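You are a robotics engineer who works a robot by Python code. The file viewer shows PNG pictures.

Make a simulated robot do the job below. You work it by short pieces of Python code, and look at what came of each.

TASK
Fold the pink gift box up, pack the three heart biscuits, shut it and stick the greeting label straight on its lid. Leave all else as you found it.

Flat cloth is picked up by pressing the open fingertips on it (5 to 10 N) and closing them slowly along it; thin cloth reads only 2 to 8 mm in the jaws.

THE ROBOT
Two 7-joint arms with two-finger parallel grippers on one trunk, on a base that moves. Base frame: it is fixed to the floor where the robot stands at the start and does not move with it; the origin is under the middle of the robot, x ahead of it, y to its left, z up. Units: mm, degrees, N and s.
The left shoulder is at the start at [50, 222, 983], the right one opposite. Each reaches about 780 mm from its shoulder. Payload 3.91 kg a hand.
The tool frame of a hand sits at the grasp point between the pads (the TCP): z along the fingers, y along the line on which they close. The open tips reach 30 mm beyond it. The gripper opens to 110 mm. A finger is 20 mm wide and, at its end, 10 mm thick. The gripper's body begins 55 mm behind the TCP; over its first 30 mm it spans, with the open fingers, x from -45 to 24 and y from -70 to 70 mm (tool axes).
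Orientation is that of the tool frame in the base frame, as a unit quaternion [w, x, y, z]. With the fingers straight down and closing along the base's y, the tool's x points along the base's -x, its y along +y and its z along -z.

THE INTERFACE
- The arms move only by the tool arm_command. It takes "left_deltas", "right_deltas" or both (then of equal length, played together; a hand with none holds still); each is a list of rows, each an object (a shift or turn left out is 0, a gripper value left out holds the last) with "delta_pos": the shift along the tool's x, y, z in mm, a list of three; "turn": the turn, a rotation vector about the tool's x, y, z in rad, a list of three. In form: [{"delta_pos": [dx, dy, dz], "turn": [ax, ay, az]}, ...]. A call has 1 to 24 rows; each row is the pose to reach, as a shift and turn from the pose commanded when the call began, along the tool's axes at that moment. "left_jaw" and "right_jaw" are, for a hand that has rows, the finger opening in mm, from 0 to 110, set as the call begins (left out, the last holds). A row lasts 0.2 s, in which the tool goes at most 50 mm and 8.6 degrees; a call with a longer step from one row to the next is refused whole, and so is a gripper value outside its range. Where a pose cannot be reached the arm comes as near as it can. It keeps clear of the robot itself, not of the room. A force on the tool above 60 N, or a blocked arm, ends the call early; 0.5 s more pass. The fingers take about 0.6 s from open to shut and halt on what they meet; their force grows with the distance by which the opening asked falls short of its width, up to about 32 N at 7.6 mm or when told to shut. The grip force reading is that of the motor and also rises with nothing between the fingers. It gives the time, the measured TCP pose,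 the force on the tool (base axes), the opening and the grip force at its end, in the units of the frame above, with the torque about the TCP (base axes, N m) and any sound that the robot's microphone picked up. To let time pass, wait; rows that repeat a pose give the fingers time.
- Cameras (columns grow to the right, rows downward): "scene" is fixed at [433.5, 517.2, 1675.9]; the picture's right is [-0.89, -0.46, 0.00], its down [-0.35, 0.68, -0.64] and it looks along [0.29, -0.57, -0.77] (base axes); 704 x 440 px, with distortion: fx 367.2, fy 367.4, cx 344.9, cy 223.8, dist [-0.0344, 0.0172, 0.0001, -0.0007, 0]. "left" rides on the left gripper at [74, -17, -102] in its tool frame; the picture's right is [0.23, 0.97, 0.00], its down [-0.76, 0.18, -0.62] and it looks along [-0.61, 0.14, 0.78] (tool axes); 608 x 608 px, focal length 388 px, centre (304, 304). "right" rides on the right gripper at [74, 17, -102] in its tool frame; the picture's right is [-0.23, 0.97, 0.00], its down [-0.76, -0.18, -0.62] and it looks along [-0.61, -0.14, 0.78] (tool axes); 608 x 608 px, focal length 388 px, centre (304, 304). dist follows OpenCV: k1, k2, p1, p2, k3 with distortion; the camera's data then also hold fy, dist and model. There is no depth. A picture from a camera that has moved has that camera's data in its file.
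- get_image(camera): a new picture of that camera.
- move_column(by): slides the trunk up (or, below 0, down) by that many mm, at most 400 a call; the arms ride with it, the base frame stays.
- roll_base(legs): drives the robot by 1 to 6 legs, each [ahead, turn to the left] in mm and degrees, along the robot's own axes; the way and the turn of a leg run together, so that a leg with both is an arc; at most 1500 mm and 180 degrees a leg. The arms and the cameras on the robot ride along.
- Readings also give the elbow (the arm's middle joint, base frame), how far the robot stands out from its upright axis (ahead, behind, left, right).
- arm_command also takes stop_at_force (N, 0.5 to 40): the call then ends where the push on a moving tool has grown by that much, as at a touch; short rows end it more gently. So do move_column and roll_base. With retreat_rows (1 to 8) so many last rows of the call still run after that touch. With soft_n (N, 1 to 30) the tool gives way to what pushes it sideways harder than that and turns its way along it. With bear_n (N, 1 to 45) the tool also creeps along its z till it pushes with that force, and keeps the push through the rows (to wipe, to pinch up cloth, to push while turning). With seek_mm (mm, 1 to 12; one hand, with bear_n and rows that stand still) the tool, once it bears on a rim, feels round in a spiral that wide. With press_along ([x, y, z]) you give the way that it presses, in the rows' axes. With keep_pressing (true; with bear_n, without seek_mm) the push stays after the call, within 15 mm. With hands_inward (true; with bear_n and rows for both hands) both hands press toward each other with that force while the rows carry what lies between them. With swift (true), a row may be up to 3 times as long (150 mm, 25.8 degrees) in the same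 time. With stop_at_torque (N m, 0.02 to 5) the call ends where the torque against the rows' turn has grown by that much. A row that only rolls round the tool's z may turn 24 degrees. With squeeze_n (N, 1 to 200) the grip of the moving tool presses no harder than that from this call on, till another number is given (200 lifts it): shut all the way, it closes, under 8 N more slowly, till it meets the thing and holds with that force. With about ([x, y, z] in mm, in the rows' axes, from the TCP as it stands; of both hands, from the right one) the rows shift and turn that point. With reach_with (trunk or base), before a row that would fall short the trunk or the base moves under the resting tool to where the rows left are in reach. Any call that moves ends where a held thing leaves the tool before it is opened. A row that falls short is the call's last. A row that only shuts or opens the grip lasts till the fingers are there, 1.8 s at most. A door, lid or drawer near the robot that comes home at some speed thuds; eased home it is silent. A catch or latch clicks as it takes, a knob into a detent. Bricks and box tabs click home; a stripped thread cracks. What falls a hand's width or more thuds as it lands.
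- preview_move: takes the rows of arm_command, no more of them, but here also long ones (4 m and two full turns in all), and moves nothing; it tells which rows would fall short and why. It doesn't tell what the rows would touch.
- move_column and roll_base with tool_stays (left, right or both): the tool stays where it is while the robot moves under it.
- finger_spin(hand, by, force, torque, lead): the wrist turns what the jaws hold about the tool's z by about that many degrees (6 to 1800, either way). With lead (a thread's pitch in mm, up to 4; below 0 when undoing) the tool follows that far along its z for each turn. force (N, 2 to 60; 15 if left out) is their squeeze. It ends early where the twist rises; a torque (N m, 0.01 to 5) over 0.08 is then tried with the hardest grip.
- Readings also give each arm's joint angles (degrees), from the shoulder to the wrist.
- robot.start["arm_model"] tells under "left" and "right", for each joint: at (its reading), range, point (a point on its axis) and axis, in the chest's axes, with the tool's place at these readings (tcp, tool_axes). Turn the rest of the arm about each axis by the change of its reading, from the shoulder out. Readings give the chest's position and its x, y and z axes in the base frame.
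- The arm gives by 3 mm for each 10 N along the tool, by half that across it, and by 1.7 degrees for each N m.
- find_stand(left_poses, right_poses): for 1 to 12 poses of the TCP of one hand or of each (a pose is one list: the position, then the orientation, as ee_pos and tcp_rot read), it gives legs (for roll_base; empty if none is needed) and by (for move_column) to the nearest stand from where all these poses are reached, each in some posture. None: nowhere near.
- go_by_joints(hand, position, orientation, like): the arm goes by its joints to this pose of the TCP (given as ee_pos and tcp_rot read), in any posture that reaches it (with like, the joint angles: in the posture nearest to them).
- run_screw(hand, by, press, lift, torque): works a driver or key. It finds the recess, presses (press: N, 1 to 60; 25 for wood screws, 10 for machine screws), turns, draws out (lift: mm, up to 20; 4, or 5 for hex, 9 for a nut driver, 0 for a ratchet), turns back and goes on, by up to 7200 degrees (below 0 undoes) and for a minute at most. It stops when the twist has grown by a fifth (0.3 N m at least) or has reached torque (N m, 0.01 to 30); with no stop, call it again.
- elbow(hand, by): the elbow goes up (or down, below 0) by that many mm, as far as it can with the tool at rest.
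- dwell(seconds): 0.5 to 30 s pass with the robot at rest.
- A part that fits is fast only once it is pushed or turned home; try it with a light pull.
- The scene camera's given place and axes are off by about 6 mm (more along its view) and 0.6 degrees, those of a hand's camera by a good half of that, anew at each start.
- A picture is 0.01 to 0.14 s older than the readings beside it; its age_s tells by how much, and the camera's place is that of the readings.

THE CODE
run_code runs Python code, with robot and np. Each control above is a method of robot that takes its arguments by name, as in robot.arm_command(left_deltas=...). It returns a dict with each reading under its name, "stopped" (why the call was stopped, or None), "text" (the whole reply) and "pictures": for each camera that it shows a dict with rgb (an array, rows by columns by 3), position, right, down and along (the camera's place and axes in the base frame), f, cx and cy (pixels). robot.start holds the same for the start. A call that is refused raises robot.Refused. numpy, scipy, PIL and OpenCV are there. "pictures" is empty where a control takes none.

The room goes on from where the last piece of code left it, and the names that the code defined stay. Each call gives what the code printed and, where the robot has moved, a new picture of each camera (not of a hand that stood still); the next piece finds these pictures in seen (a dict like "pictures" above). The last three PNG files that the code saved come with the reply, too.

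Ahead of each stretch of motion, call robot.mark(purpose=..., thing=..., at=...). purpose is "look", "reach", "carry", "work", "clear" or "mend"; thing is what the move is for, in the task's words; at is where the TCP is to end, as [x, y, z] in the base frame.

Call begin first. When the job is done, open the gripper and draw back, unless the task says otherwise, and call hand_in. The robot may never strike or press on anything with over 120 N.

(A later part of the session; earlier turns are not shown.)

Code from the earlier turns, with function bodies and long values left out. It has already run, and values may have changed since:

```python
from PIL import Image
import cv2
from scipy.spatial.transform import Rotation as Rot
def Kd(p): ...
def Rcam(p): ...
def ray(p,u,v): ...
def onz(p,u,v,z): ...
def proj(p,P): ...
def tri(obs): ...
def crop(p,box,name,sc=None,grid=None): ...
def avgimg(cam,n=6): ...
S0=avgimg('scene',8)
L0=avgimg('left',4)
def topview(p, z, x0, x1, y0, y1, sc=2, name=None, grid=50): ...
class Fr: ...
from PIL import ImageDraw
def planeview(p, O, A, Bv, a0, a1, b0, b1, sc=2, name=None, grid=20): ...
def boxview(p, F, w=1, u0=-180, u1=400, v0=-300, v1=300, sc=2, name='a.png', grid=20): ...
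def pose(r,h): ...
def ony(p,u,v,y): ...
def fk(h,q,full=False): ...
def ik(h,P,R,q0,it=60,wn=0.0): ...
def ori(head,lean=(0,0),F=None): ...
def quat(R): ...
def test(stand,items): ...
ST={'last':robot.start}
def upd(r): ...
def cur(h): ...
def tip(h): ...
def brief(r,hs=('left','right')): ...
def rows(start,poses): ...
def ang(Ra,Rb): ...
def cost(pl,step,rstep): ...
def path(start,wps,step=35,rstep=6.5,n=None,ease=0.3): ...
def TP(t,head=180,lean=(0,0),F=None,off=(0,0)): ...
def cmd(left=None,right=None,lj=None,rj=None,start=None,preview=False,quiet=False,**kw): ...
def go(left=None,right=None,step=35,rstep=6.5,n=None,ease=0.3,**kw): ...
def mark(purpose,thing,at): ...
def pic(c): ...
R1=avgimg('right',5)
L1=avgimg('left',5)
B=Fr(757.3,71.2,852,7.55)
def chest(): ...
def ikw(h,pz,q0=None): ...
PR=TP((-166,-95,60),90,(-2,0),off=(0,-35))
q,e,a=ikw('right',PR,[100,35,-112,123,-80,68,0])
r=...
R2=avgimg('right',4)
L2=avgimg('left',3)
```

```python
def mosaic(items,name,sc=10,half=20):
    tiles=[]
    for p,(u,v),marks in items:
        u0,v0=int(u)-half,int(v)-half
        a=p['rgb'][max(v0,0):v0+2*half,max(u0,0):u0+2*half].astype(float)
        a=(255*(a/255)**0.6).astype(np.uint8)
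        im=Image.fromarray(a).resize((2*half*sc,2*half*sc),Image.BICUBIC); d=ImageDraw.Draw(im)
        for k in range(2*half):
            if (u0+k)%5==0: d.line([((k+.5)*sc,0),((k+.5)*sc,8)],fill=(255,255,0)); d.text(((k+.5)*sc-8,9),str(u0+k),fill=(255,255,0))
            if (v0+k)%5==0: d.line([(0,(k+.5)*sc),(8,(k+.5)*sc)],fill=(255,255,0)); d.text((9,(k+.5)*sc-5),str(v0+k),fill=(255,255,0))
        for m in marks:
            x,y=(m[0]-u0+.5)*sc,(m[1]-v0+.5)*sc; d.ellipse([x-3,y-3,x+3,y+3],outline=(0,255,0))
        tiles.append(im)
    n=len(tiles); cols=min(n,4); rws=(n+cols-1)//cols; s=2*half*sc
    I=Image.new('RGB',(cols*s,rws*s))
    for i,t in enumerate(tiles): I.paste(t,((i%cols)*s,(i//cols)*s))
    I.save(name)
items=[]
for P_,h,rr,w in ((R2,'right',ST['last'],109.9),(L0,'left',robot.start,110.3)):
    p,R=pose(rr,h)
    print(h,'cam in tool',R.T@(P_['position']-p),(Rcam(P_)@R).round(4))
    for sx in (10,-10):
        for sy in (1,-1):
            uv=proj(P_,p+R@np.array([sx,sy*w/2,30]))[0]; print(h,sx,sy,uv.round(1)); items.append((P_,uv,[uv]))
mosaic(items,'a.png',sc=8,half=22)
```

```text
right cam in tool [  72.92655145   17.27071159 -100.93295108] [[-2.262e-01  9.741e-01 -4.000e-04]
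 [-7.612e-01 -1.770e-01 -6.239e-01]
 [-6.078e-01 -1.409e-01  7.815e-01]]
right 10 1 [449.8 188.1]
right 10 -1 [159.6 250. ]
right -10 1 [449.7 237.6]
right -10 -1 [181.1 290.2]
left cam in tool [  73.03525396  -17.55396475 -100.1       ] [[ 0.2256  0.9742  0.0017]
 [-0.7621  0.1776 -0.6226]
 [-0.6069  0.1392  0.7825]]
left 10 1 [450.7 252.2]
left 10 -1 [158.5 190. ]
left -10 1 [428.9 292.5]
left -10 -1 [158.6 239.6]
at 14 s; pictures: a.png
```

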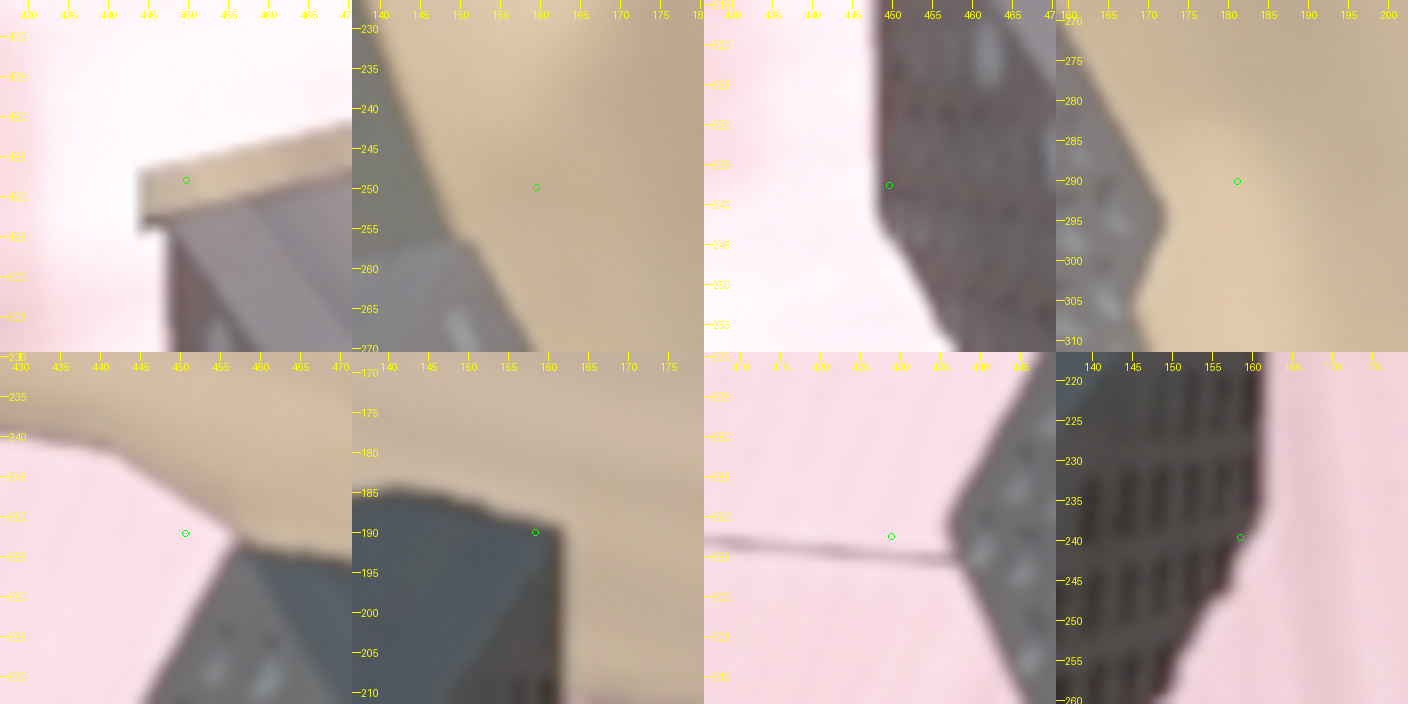

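```python
from scipy.optimize import least_squares
Bo=Fr(757,70,853,7.65)
def slot_px(p,su,sv):
    c=B.P(su*42.3,sv*116.3,1)
    im=planeview(p,c,B.D(0,1,0),B.D(1,0,0),-12,12,-24,24,5).astype(float)[:,:,0]
    bg=cv2.medianBlur(im.astype(np.uint8),61).astype(float); d=np.clip((bg-im)/bg-0.08,0,0.12)
    ys,xs=np.mgrid[:d.shape[0],:d.shape[1]]
    a=-12+((d*xs).sum()/d.sum()+.5)/5; b=24-((d*ys).sum()/d.sum()+.5)/5
    return proj(p,c+B.D(b,a,0))[0],(round(b,1),round(a,1))
obs=[]
for n,p,cam,sl in (('S0',S0,'scene',[(1,1),(1,-1),(-1,1),(-1,-1)]),('L0',L0,'left',[(1,1),(-1,1),(-1,-1)]),('L1',L1,'left',[(1,1),(1,-1)]),('L2',L2,'left',[(-1,1)]),('R1',R1,'right',[(1,-1),(-1,-1)])):
    for s_ in sl:
        uv,dd=slot_px(p,*s_); print(n,s_,dd); obs.append((p,cam,0,s_,uv))
obs[[i for i,o in enumerate(obs) if o[0] is L2][0]]=(L2,'left',0,(-1,1),proj(L2,B.P(-41.7,122.2,1))[0])
obs.append((R2,'right',0,(-1,-1),proj(R2,B.P(-42.2,-115.3,1))[0]))
for p,cam,k,u,mv in ((L1,'left',1,75.5,-282.3),(L1,'left',1,72.3,283.2),(L1,'left',2,281.8,-179.8),(L1,'left',2,280.9,181.8),(R1,'right',1,73.8,283.1),(R1,'right',1,-73.1,283.1),
  (S0,'scene',1,73.2,-284.5),(S0,'scene',1,-73.6,-284.5),(S0,'scene',1,73.6,285.5),(S0,'scene',1,-74.1,285),(S0,'scene',2,280,-181.8),(S0,'scene',2,280.5,181.4)):
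    obs.append((p,cam,k,(np.sign(u),-np.sign(mv)),proj(p,Bo.P(u,-mv,1))[0]))
fing={'right':(R2,ST['last'],109.9,[(447.6,193),(150.7,255.8),(447.8,241.7),(172.7,294.5)]),'left':(L0,robot.start,110.3,[(457.3,252.8),(161.5,189.2),(435.7,291),(161.3,237.5)])}
def corr(p,d):
    q=dict(p); R=Rcam(p); q['position']=np.array(p['position'])+R.T@d[:3]
    R2_=Rot.from_rotvec(np.radians(d[3:])).as_matrix()@R
    q['right'],q['down'],q['along']=R2_; return q
ci={'scene':0,'left':1,'right':2}
def res(x):
    D=x[:18].reshape(3,6); F=Fr(*x[18:22]); ft=x[22:28].reshape(3,2); out=[]
    for p,cam,k,s_,uv in obs:
        out+=list((proj(corr(p,D[ci[cam]]),F.P(s_[0]*ft[k,0],s_[1]*ft[k,1],0))[0]-uv)/(0.5 if cam=='scene' else (2 if p is L2 or p is R2 else 1)))
    for h,(p,rr,w,uvs) in fing.items():
        pp,R=pose(rr,h); i=0
        for sx in (1,-1):
            for sy in (1,-1):
                out+=list((proj(corr(p,D[ci[h]]),pp+R@np.array([sx*x[28],sy*(w/2+x[29]),30+x[30]]))[0]-uvs[i])/1.0); i+=1
    out+=list(D[0]/np.array([4,4,6,.4,.4,.4]))+list((D[1:]/np.array([2,2,3,.25,.25,.25])).ravel())
    out+=[(x[20]-853.2)/0.7,(x[28]-10)/.3,x[29]/.5,x[30]/.7]
    return np.array(out)
x0=np.r_[np.zeros(18),757.3,71.2,853,7.55,42.3,116.3,73.7,283.5,281,181,10,0,0]
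sol=least_squares(res,x0); x=sol.x
print(x[:18].reshape(3,6).round(2),x[18:].round(2),np.sqrt(np.mean(sol.fun**2)),np.abs(sol.fun).max())
CAL=x[:18].reshape(3,6).copy()
```

```text
S0 (1, 1) (np.float64(-0.6), np.float64(-1.3))
S0 (1, -1) (np.float64(2.3), np.float64(-3.1))
S0 (-1, 1) (np.float64(-0.1), np.float64(-1.6))
S0 (-1, -1) (np.float64(-2.0), np.float64(-3.7))
L0 (1, 1) (np.float64(-0.4), np.float64(-0.2))
L0 (-1, 1) (np.float64(1.0), np.float64(0.3))
L0 (-1, -1) (np.float64(0.7), np.float64(-0.9))
L1 (1, 1) (np.float64(0.5), np.float64(0.5))
L1 (1, -1) (np.float64(-1.1), np.float64(-0.0))
L2 (-1, 1) (np.float64(0.4), np.float64(5.9))
R1 (1, -1) (np.float64(0.3), np.float64(1.2))
R1 (-1, -1) (np.float64(0.7), np.float64(0.8))
[[-0.69  1.02  0.85  0.12  0.11 -0.21]
 [-3.73  0.    1.07  0.1  -0.63 -0.08]
 [ 1.94 -2.2   2.31  0.07 -0.06 -0.07]] [ 7.5820e+02  7.3490e+01  8.5329e+02  7.5000e+00  4.2200e+01  1.1672e+02
  7.3470e+01  2.8389e+02  2.8089e+02  1.8117e+02  9.6800e+00  4.1000e-01
 -2.5000e-01] 0.5584339793196603 2.5213739678462326
at 14 s; pictures: none, as the robot has not moved
```

```python
B=Fr(758.2,73.5,851.7,7.5)
def cal(p,cam): return corr(p,CAL[ci[cam]])
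def shot(cam,n=3): return cal(avgimg(cam,n),cam)
def edge(p,P0,dirn,along,half=8,wid=8,ch='pink'):
    """offset along dirn of the strongest pink edge near P0"""
    im=planeview(p,P0,dirn,along,-half,half,-wid,wid,10).astype(float)
    s=(im[:,:,2]).mean(0); g=np.abs(np.gradient(cv2.GaussianBlur(s[None],(0,0),3)[0])); i=g[5:-5].argmax()+5
    return -half+(i+.5)/10
R2c=cal(R2,'right')
for v in (-30,-60,-100): print(v,-158+edge(R2c,B.P(-158,v,1.6),B.D(1,0,0),B.D(0,1,0)))
P1=TP((-162.5,-95,4),90,(-2,0),off=(0,-35.4))
mark('reach','front wall of the pink gift box',TP((-162.5,-95,0),90,(-2,0),off=(0,-35.4)))
r=go(right=[P1],rj=70,n=4)
```

```text
-30 -157.05
-60 -156.95
-100 -156.85
t=15.6 stopped=None
  left: tipB=[13.6 68.5  1.4] zB=[ 0.006 -0.    -1.   ] head=179.8 F_B=[-2.2  2.4 16.8] T_B=[ 0.15  0.16 -0.04] w=50.0 g=0.0 q=[111, 34, -124, 105, -78, 64, -109]
  right: tipB=[-128.9  -95.4    4.8] zB=[ 0.037  0.    -0.999] head=89.9 F_B=[ 0.8  0.7 -0.1] T_B=[ 0.03 -0.   -0.02] w=70.1 g=0.1 q=[99, 22, -106, 122, -91, 75, 2]
  > right joints allow a turn about the tool's z of: [170.0, -170.0]
at 16 s; pictures: scene, right
```

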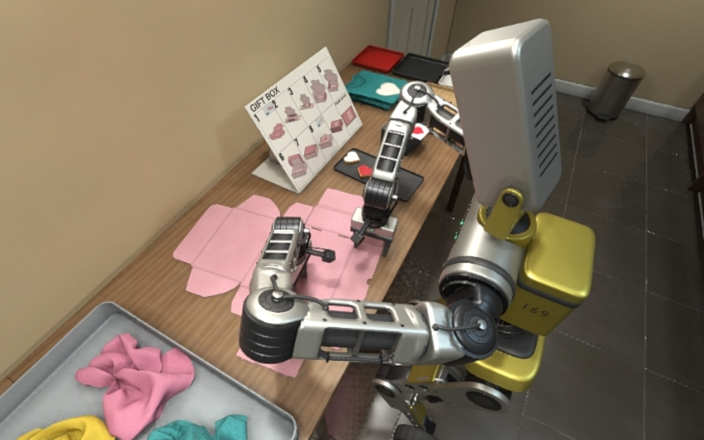

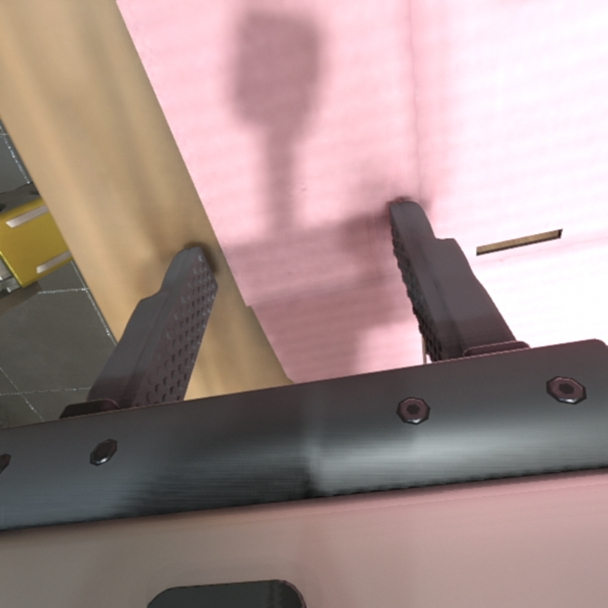

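```python
mark('reach','front wall of the pink gift box',TP((-159,-95,0),90,(-2,0),off=(0,-35.4)))
p,R=cur('right')
r=cmd(right=[(p+B.D(1.5*min(k,2),0,0),R) for k in (1,2,3,4)],bear_n=2.5)
def padpt(h,side,x=0):
    p,R=cur(h); w=ST['last'][h+'_grip_width']; return B.inv(p+R@np.array([x,side*(w/2+.4),30]))
print(padpt('right',-1),padpt('right',1))
P_=shot('right'); crop(P_,(150,200,270,320),'a.png',8)
print(-158+edge(P_,B.P(-158,-65,1.6),B.D(1,0,0),B.D(0,1,0)))
```

```text
t=16.7 stopped=None
  left: tipB=[13.6 68.5  1.4] zB=[ 0.006 -0.    -1.   ] head=179.8 F_B=[-2.4  3.1 17.6] T_B=[ 0.11  0.13 -0.02] w=50.0 g=0.0 q=[111, 34, -124, 105, -78, 64, -109]
  right: tipB=[-123.7  -95.3    2.4] zB=[ 0.037  0.    -0.999] head=89.9 F_B=[ 0.  -0.6 -0.5] T_B=[0.03 0.04 0.  ] w=70.1 g=0.1 q=[99, 21, -106, 121, -92, 75, 1]
  > right joints allow a turn about the tool's z of: [170.0, -170.0]
[-159.12980187  -95.23876506    1.11335349] [-88.27816556 -95.38755122   3.72744892]
-157.75
at 17 s; pictures: scene, right, a.png
```

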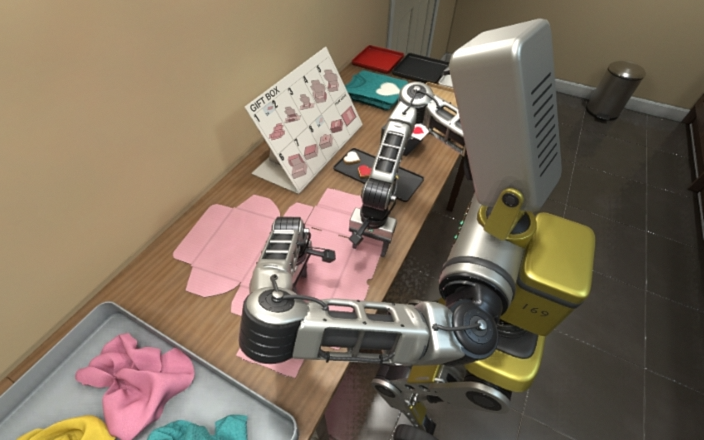

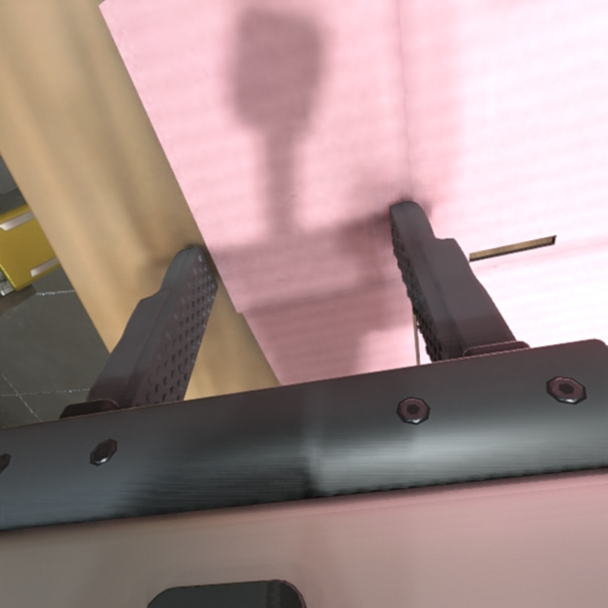

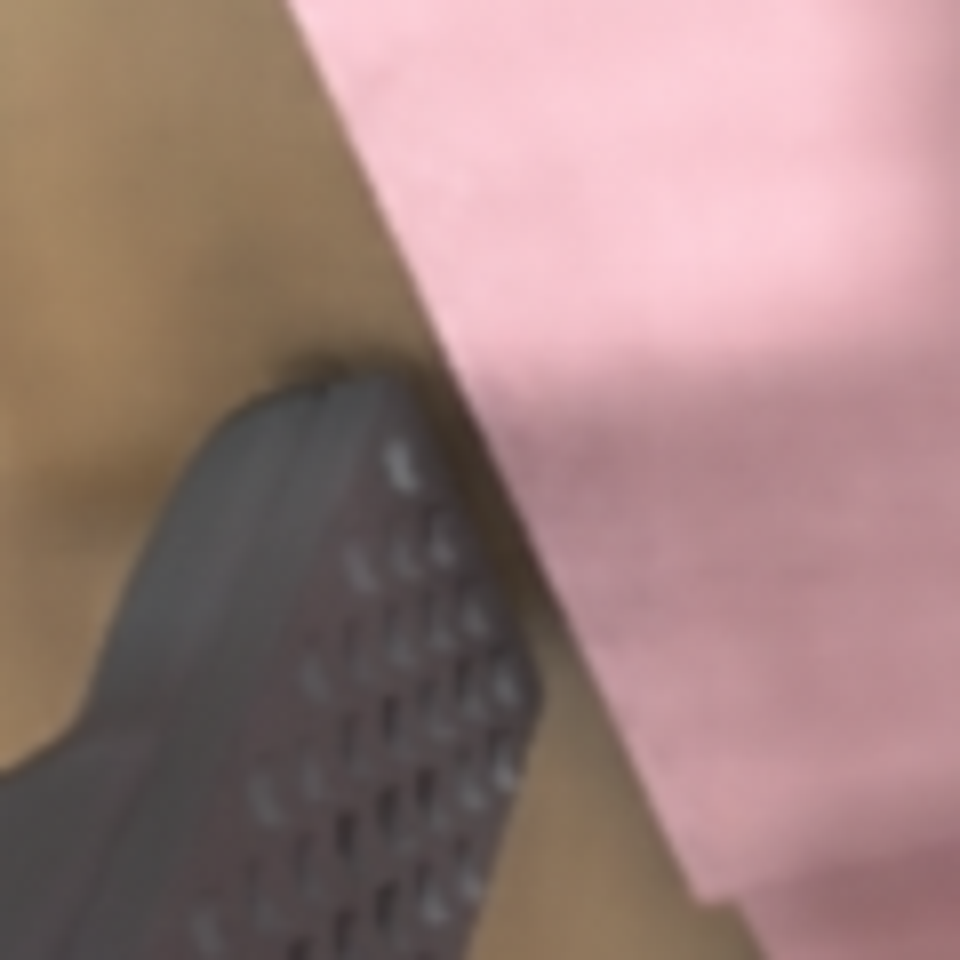

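```python
def nudge(h,steps,**kw):
    p,R=cur(h); return cmd(**{h:[(p+B.D(*s),R) for s in steps]},**kw)
r=nudge('right',[(0,0,-2)]*3); print(padpt('right',-1),padpt('right',1))
```

```text
t=17.4 stopped=None
  left: tipB=[13.6 68.5  1.4] zB=[ 0.006 -0.    -1.   ] head=179.8 F_B=[-1.9  3.2 17.3] T_B=[ 0.12  0.16 -0.03] w=50.0 g=0.1 q=[111, 34, -124, 105, -78, 64, -109]
  right: tipB=[-1.245e+02 -9.510e+01  1.000e-01] zB=[ 0.037  0.    -0.999] head=89.9 F_B=[-0.1  0.4  0.4] T_B=[ 0.01 -0.    0.02] w=70.1 g=0.1 q=[98, 21, -106, 121, -92, 75, 2]
  > right joints allow a turn about the tool's z of: [170.0, -170.0]
[-159.90990514  -95.03519962   -1.18664651] [-89.05826883 -95.18398578   1.42744892]
at 17 s; pictures: scene
```

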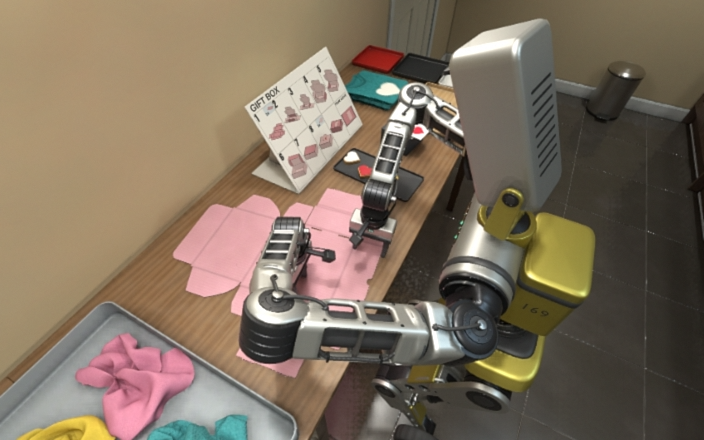

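```python
r=nudge('right',[(0,0,-1.5)]*3); print(padpt('right',-1),padpt('right',1))
P_=shot('right'); crop(P_,(150,200,270,320),'a.png',8)
```

```text
t=18.1 stopped=None
  left: tipB=[13.6 68.5  1.4] zB=[ 0.006 -0.    -1.   ] head=179.8 F_B=[-1.8  3.6 17.8] T_B=[ 0.1   0.14 -0.01] w=50.0 g=0.0 q=[111, 34, -124, 105, -78, 64, -109]
  right: tipB=[-1.241e+02 -9.530e+01 -1.000e-01] zB=[ 0.037  0.    -0.999] head=90.0 F_B=[0.  0.2 3. ] T_B=[-0.04 -0.02  0.06] w=69.8 g=0.0 q=[98, 21, -106, 121, -92, 75, 1]
  > right joints allow a turn about the tool's z of: [170.0, -170.0]
[-159.37667316  -95.28492267   -1.38102147] [-88.82468788 -95.23385259   1.22181637]
at 18 s; pictures: scene, a.png
```

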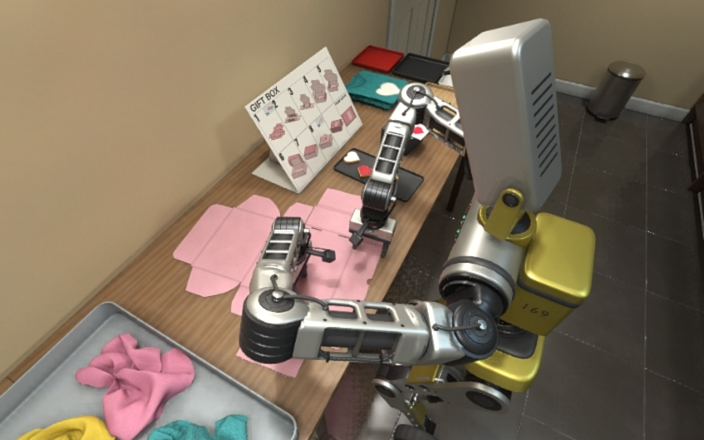

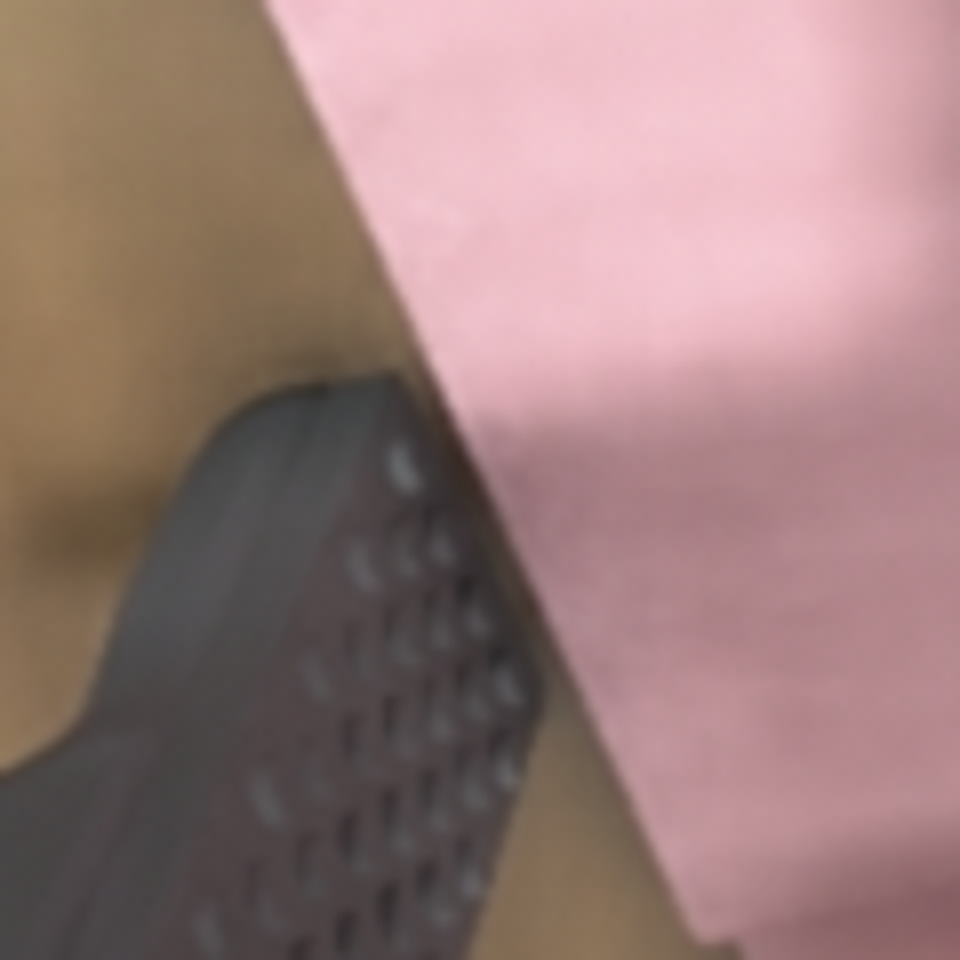

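```python
mark('work','front wall of the pink gift box',TP((-156,-95,0),90,(-2,0),off=(0,-35.4)))
r=nudge('right',[(1.5,0,0.2),(3,0,0.4),(3,0,0.4)]); print(padpt('right',-1),padpt('right',1))
P_=shot('right'); crop(P_,(150,200,270,320),'a.png',8)
```

```text
t=18.8 stopped=None
  left: tipB=[13.6 68.5  1.4] zB=[ 0.006 -0.    -1.   ] head=179.8 F_B=[-2.   3.7 17.3] T_B=[0.07 0.1  0.02] w=50.0 g=0.0 q=[111, 34, -124, 105, -78, 64, -109]
  right: tipB=[-122.6  -94.9   -0.4] zB=[ 0.037  0.    -0.999] head=89.9 F_B=[-1.9 -0.6  1.5] T_B=[-0.01 -0.01  0.02] w=69.9 g=0.1 q=[98, 21, -106, 121, -92, 75, 1]
  > right joints allow a turn about the tool's z of: [170.0, -170.0]
[-157.97316213  -94.87377868   -1.68295949] [-87.32138939 -95.02214513   0.9237619 ]
at 19 s; pictures: scene, a.png
```

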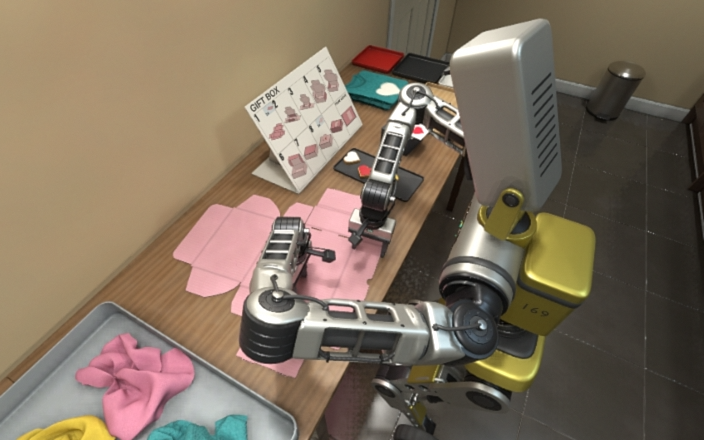

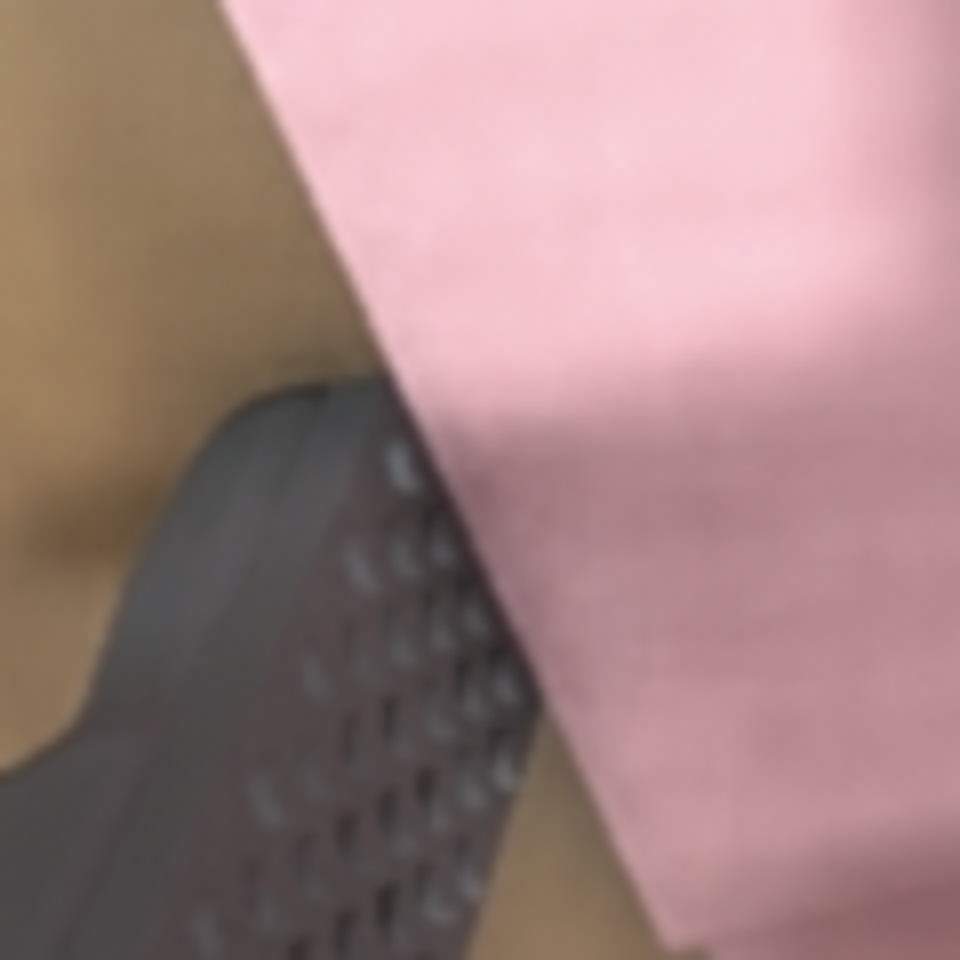

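```python
def arcd(th,r=78.3,pre=1.4): t=np.radians(th); return (pre+r*(1-np.cos(t))-0.5*np.sin(t),0,r*np.sin(t))
mark('work','front wall of the pink gift box',cur('right')[0]+B.D(*arcd(22)))
r=nudge('right',[arcd(t) for t in (0,1.5,5,10,16,22)]); print(padpt('right',-1),padpt('right',1))
P_=shot('right'); crop(P_,(150,200,270,320),'a.png',8)
```

```text
t=21.0 stopped=None
  left: tipB=[13.7 68.3  1.4] zB=[ 0.006 -0.    -1.   ] head=180.0 F_B=[-1.5  3.6 17.1] T_B=[0.12 0.09 0.03] w=50.0 g=0.0 q=[111, 33, -124, 105, -78, 64, -109]
  right: tipB=[-115.5  -96.5   26.4] zB=[ 0.037  0.    -0.999] head=89.9 F_B=[-0.3  0.8 -0.1] T_B=[-0.02  0.02 -0.03] w=69.9 g=0.1 q=[101, 22, -103, 120, -87, 77, -1]
  > right joints allow a turn about the tool's z of: [170.0, -170.0]
[-150.81393035  -96.4214868    25.11704051] [-80.16215762 -96.56985325  27.7237619 ]
at 21 s; pictures: scene, right, a.png
```

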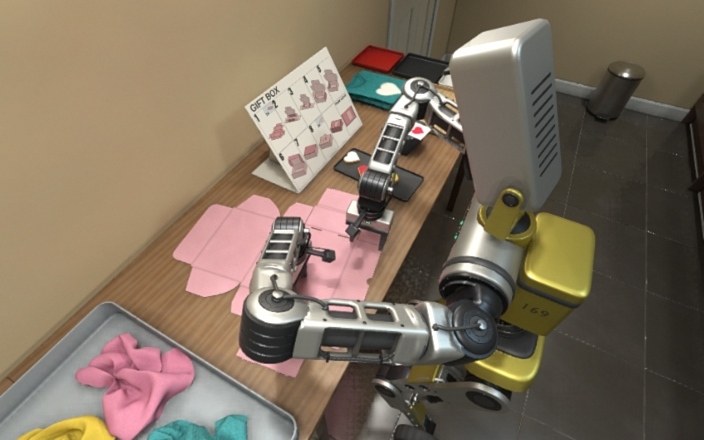

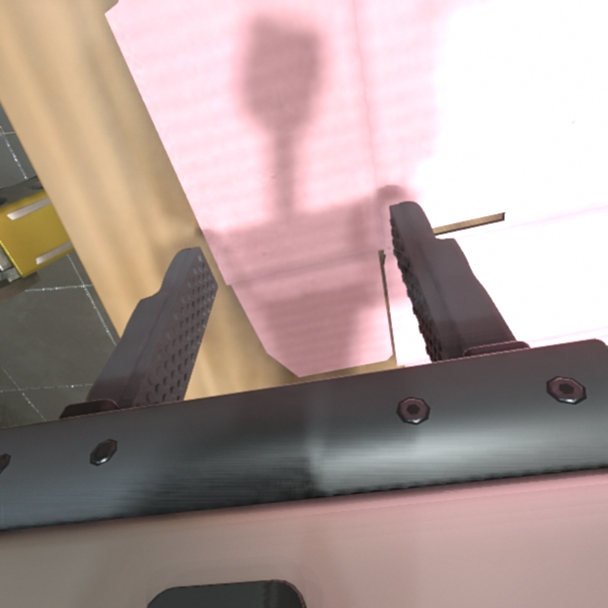

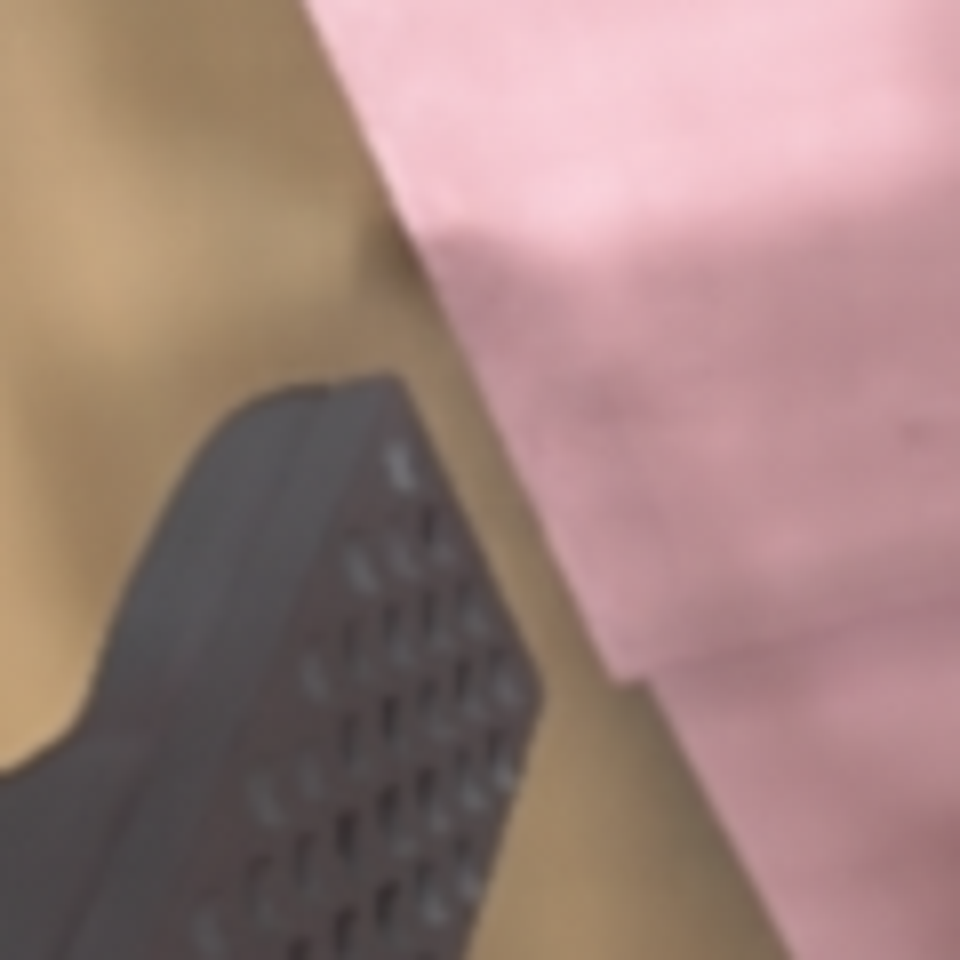

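```python
boxview(P_,B,1.6,u0=-190,u1=-20,v0=-230,v1=-10,sc=5,name='a.png',grid=10);
for v in (-30,-60,-100): print(v,-158+edge(P_,B.P(-158,v,1.6),B.D(1,0,0),B.D(0,1,0)))
S_=shot('scene',4); boxview(S_,B,1.6,u0=-190,u1=200,v0=-300,v1=300,sc=2,name='b.png');
print(r['text'])
```

```text
-30 -156.95
-60 -156.85
-100 -156.65
time: 21.0
left_ee_pos: [762.7, 143.0, 883.1]
left_tcp_rot: [0.003, -0.065, 0.998, 0.0]
left_ft_force: [-2.0, 3.4, 17.1]
left_still pressing with: 18
left_torque: [0.11, 0.11, 0.03]
left_grip_width: 50.0
left_gripper_force: 0.0
left_joint angles: [110.9, 33.4, -124.4, 104.6, -77.8, 64.5, -108.8]
left_elbow: [628.3, 367.8, 1191.8]
right_ee_pos: [655.2, -37.4, 908.1]
right_tcp_rot: [0.012, 0.66, 0.751, 0.014]
right_ft_force: [-0.4, 0.8, -0.1]
right_torque: [-0.02, 0.02, -0.03]
right_grip_width: 69.9
right_gripper_force: 0.1
right_joint angles: [100.9, 22.1, -102.9, 119.8, -87.4, 77.4, -1.4]
right_elbow: [659.5, -315.3, 1160.8]
right joints allow a turn about the tool's z of: [170.0, -170.0]
trunk travel left (down, up): [-354.0, 128.0]
robot x, y, heading: [327.0, -2.4, -0.3]
stands out: [477.0, 293.0, 443.0, 376.0]
chest position: [330.5, -1.1, 1109.7]
chest axes: [[1.0, -0.0078, 0.0014], [0.0078, 1.0, 0.0002], [-0.0014, -0.0002, 1.0]]
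at 21 s; pictures: a.png, b.png
```

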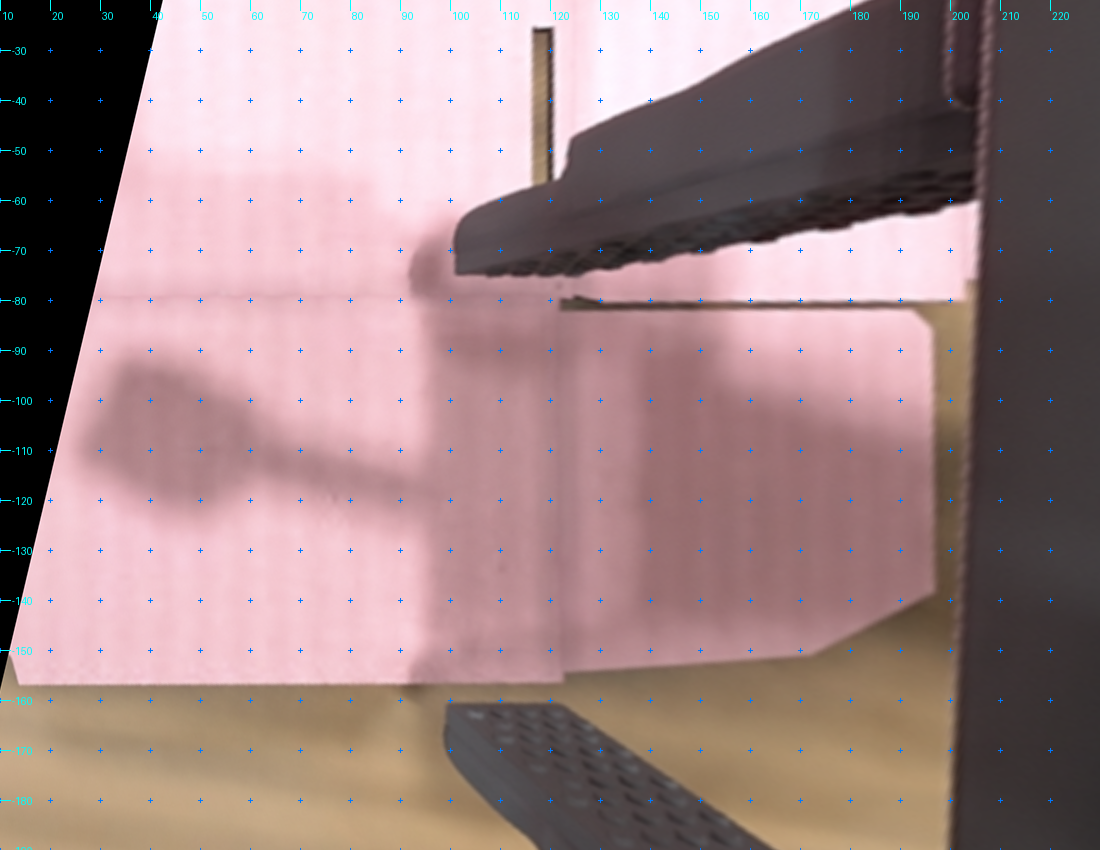

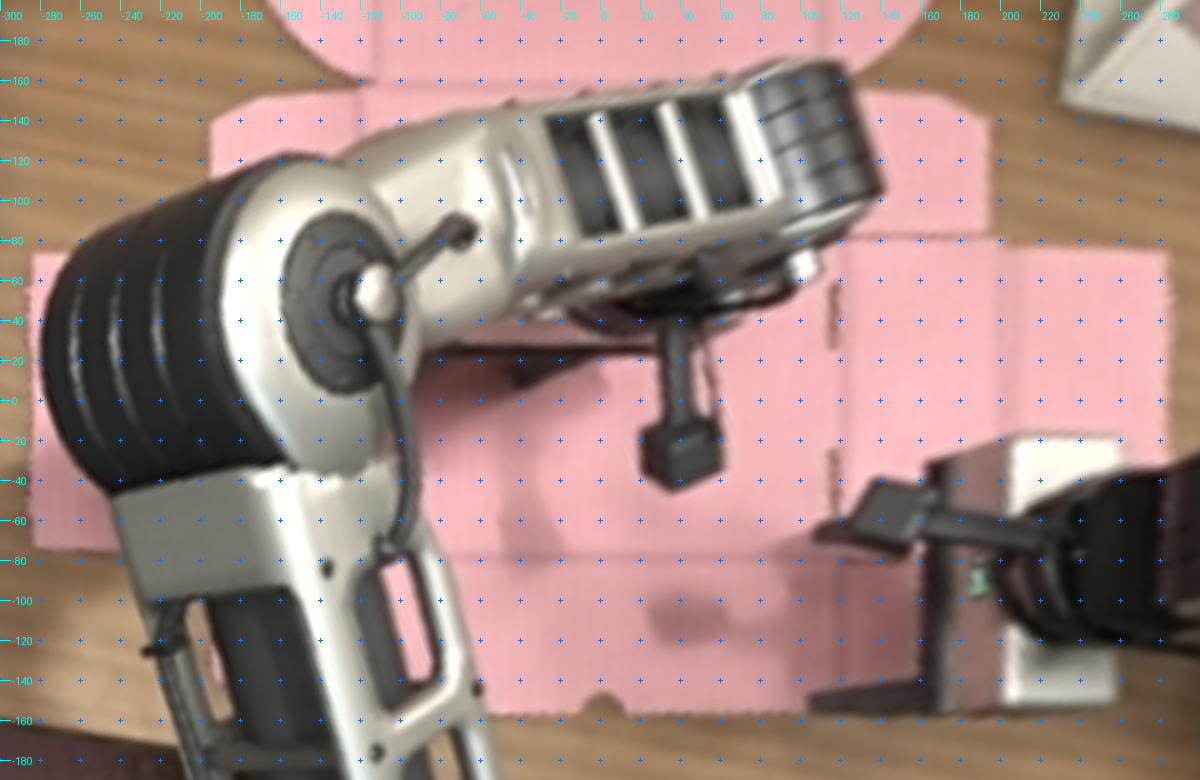

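```python
d=np.array(arcd(22))
mark('mend','front wall of the pink gift box',cur('right')[0]+B.D(*(-d)))
r=nudge('right',[(-d[0]-2.5,0,-9),(-d[0]-3,0,-22),(-d[0]-3,0,-d[2]-0.3),(-d[0]-2,0,-d[2]-0.5),(-d[0]+1,0,-d[2]-0.3)]); print(padpt('right',-1))
p,R=cur('right'); pa=[float(x) for x in R.T@B.D(1,0,0)]
r=cmd(right=[(p,R)]*4,bear_n=8,press_along=pa); print(padpt('right',-1))
P_=shot('right'); crop(P_,(150,200,270,320),'a.png',8)
```

```text
t=22.4 stopped=None
  left: tipB=[13.8 68.3  1.4] zB=[ 0.008 -0.001 -1.   ] head=180.0 F_B=[-1.1  4.  19.1] T_B=[0.09 0.15 0.02] w=50.0 g=0.1 q=[111, 33, -124, 104, -78, 64, -109]
  right: tipB=[-123.   -94.1   -1.1] zB=[ 0.037 -0.002 -0.999] head=89.9 F_B=[-6.  -2.1  7.7] T_B=[-0.03  0.01 -0.03] w=69.4 g=0.1 q=[98, 21, -106, 121, -92, 75, 1]
  > right joints allow a turn about the tool's z of: [170.0, -170.0]
[-158.10745551  -94.00321209   -2.36747592]
t=23.4 stopped=None
  left: tipB=[13.8 68.3  1.4] zB=[ 0.008 -0.001 -1.   ] head=-179.9 F_B=[-1.4  3.7 17.8] T_B=[0.08 0.11 0.02] w=50.0 g=0.1 q=[111, 33, -124, 104, -78, 64, -109]
  right: tipB=[-122.6  -94.    -1.2] zB=[ 0.034  0.001 -0.999] head=90.0 F_B=[-7.5 -0.1  7.9] T_B=[-0.03 -0.04  0.03] w=69.4 g=0.2 q=[98, 21, -106, 120, -92, 75, 1]
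  > right joints allow a turn about the tool's z of: [170.0, -170.0]
[-157.69416398  -94.07388495   -2.37766667]
at 23 s; pictures: scene, right, a.png
```

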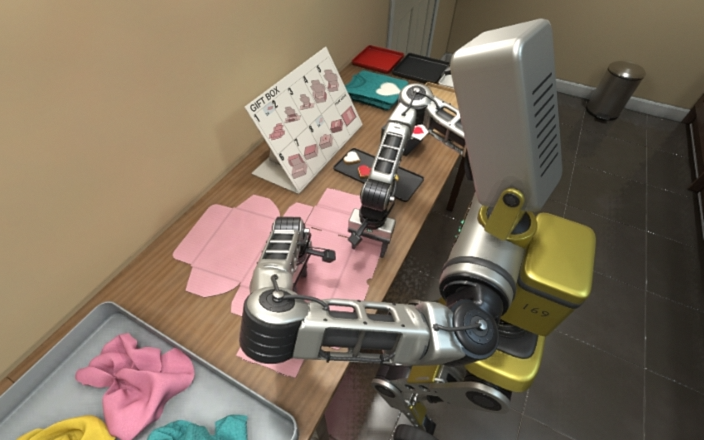

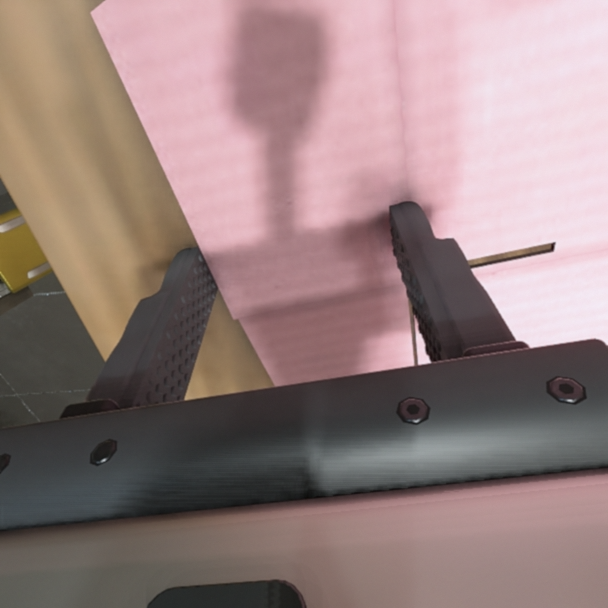

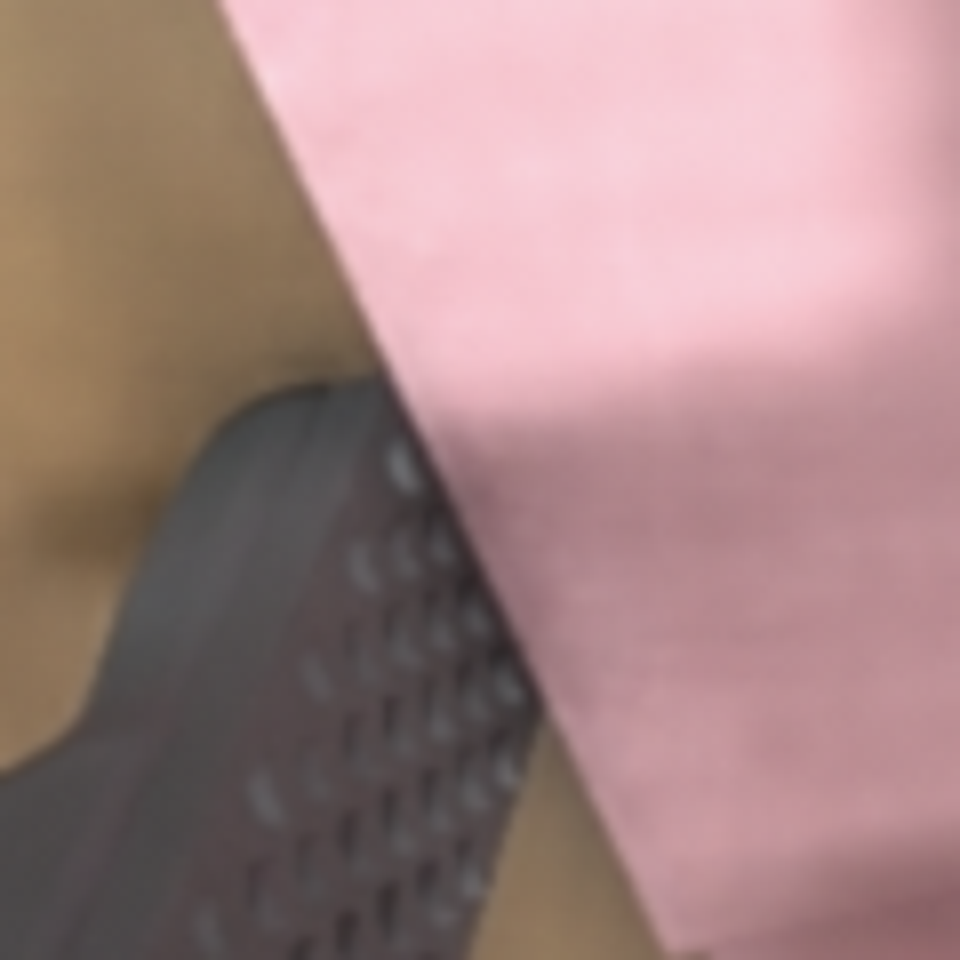

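```python
p,R=cur('right'); pa=[float(x) for x in R.T@B.D(1,0,0)]
mark('work','front wall of the pink gift box',p+B.D(0,0,9))
r=cmd(right=[(p+B.D(0.2,0,z),R) for z in (1.2,2.2,3.2,5,7,9,9)],bear_n=8,press_along=pa); print(padpt('right',-1))
P_=shot('right'); crop(P_,(150,200,270,320),'a.png',8)
```

```text
t=25.0 stopped=None
  left: tipB=[14.9 68.7  0.4] zB=[ 0.01  -0.003 -1.   ] head=-179.8 F_B=[ 0.6  2.7 18.2] T_B=[0.18 0.14 0.13] w=50.1 g=0.1 q=[111, 34, -124, 104, -78, 64, -109]
  right: tipB=[-119.   -95.9    6. ] zB=[ 0.03  -0.003 -1.   ] head=90.3 F_B=[-5.6 -1.9 -0.6] T_B=[-0.07  0.12  0.06] w=70.6 g=2.3 q=[98, 22, -105, 120, -91, 76, -1]
  > right joints allow a turn about the tool's z of: [170.0, -170.0]
[-154.72295389  -96.04661941    4.95844261]
at 25 s; pictures: scene, right, a.png
```

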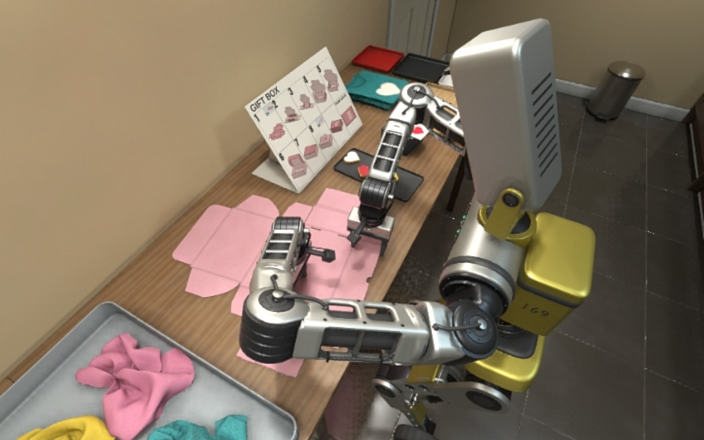

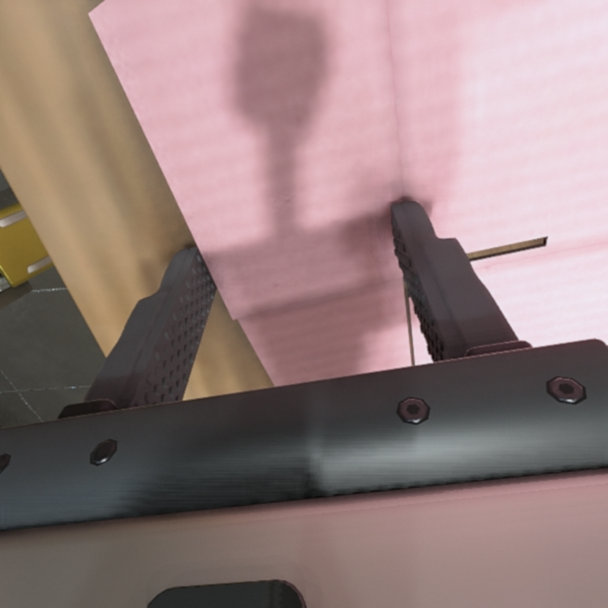

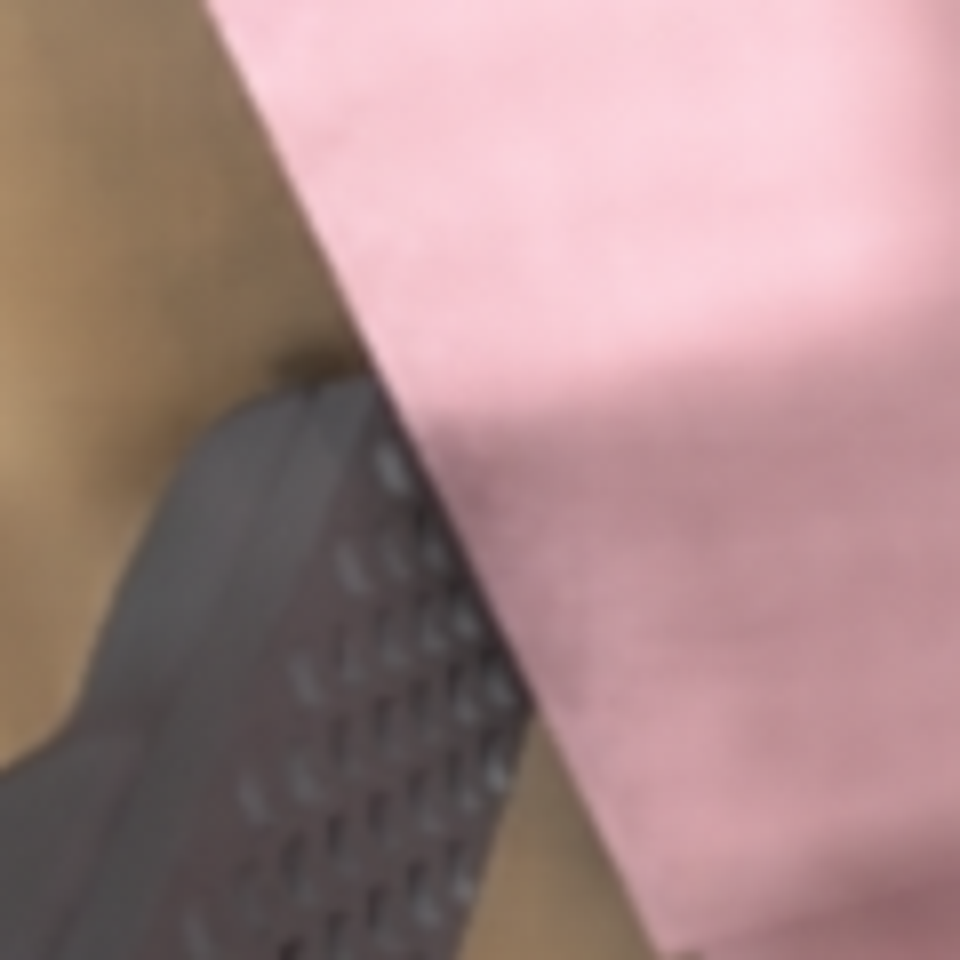

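```python
def arcrows(h,th0,ths,dirn,r=78.3):
    p,R=cur(h); d=np.array(dirn,float); f=lambda t: -r*np.cos(np.radians(t))*d+np.array([0,0,r*np.sin(np.radians(t))])
    return [(p+B.D(f(t)-f(th0)),R) for t in ths]
def pal(h,dirn,th):
    return [float(x) for x in cur(h)[1].T@B.D(np.array(dirn)*np.cos(np.radians(th))+np.array([0,0,-np.sin(np.radians(th))]))]
pl=arcrows('right',5.3,(7,10,14,18,23,28,33,37,40),(1,0,0))
mark('work','front wall of the pink gift box',pl[-1])
r=cmd(right=pl,bear_n=5,press_along=pal('right',(1,0,0),22)); print(padpt('right',-1))
P_=shot('right'); crop(P_,(150,200,270,320),'a.png',8)
```

```text
t=27.2 stopped=None
  left: tipB=[15.1 68.7  0.4] zB=[ 0.01  -0.003 -1.   ] head=-179.8 F_B=[-0.6  1.1 19. ] T_B=[0.14 0.13 0.14] w=49.9 g=0.0 q=[111, 33, -124, 104, -78, 64, -109]
  right: tipB=[-87.8 -95.6  46.3] zB=[ 0.04   0.    -0.999] head=90.0 F_B=[-0.2  0.7  0.6] T_B=[0.01 0.02 0.02] w=69.7 g=0.0 q=[102, 22, -100, 114, -85, 80, -7]
  > right joints allow a turn about the tool's z of: [180.0, -160.0]
[-123.07112506  -95.61404448   44.92467268]
at 27 s; pictures: scene, right, a.png
```

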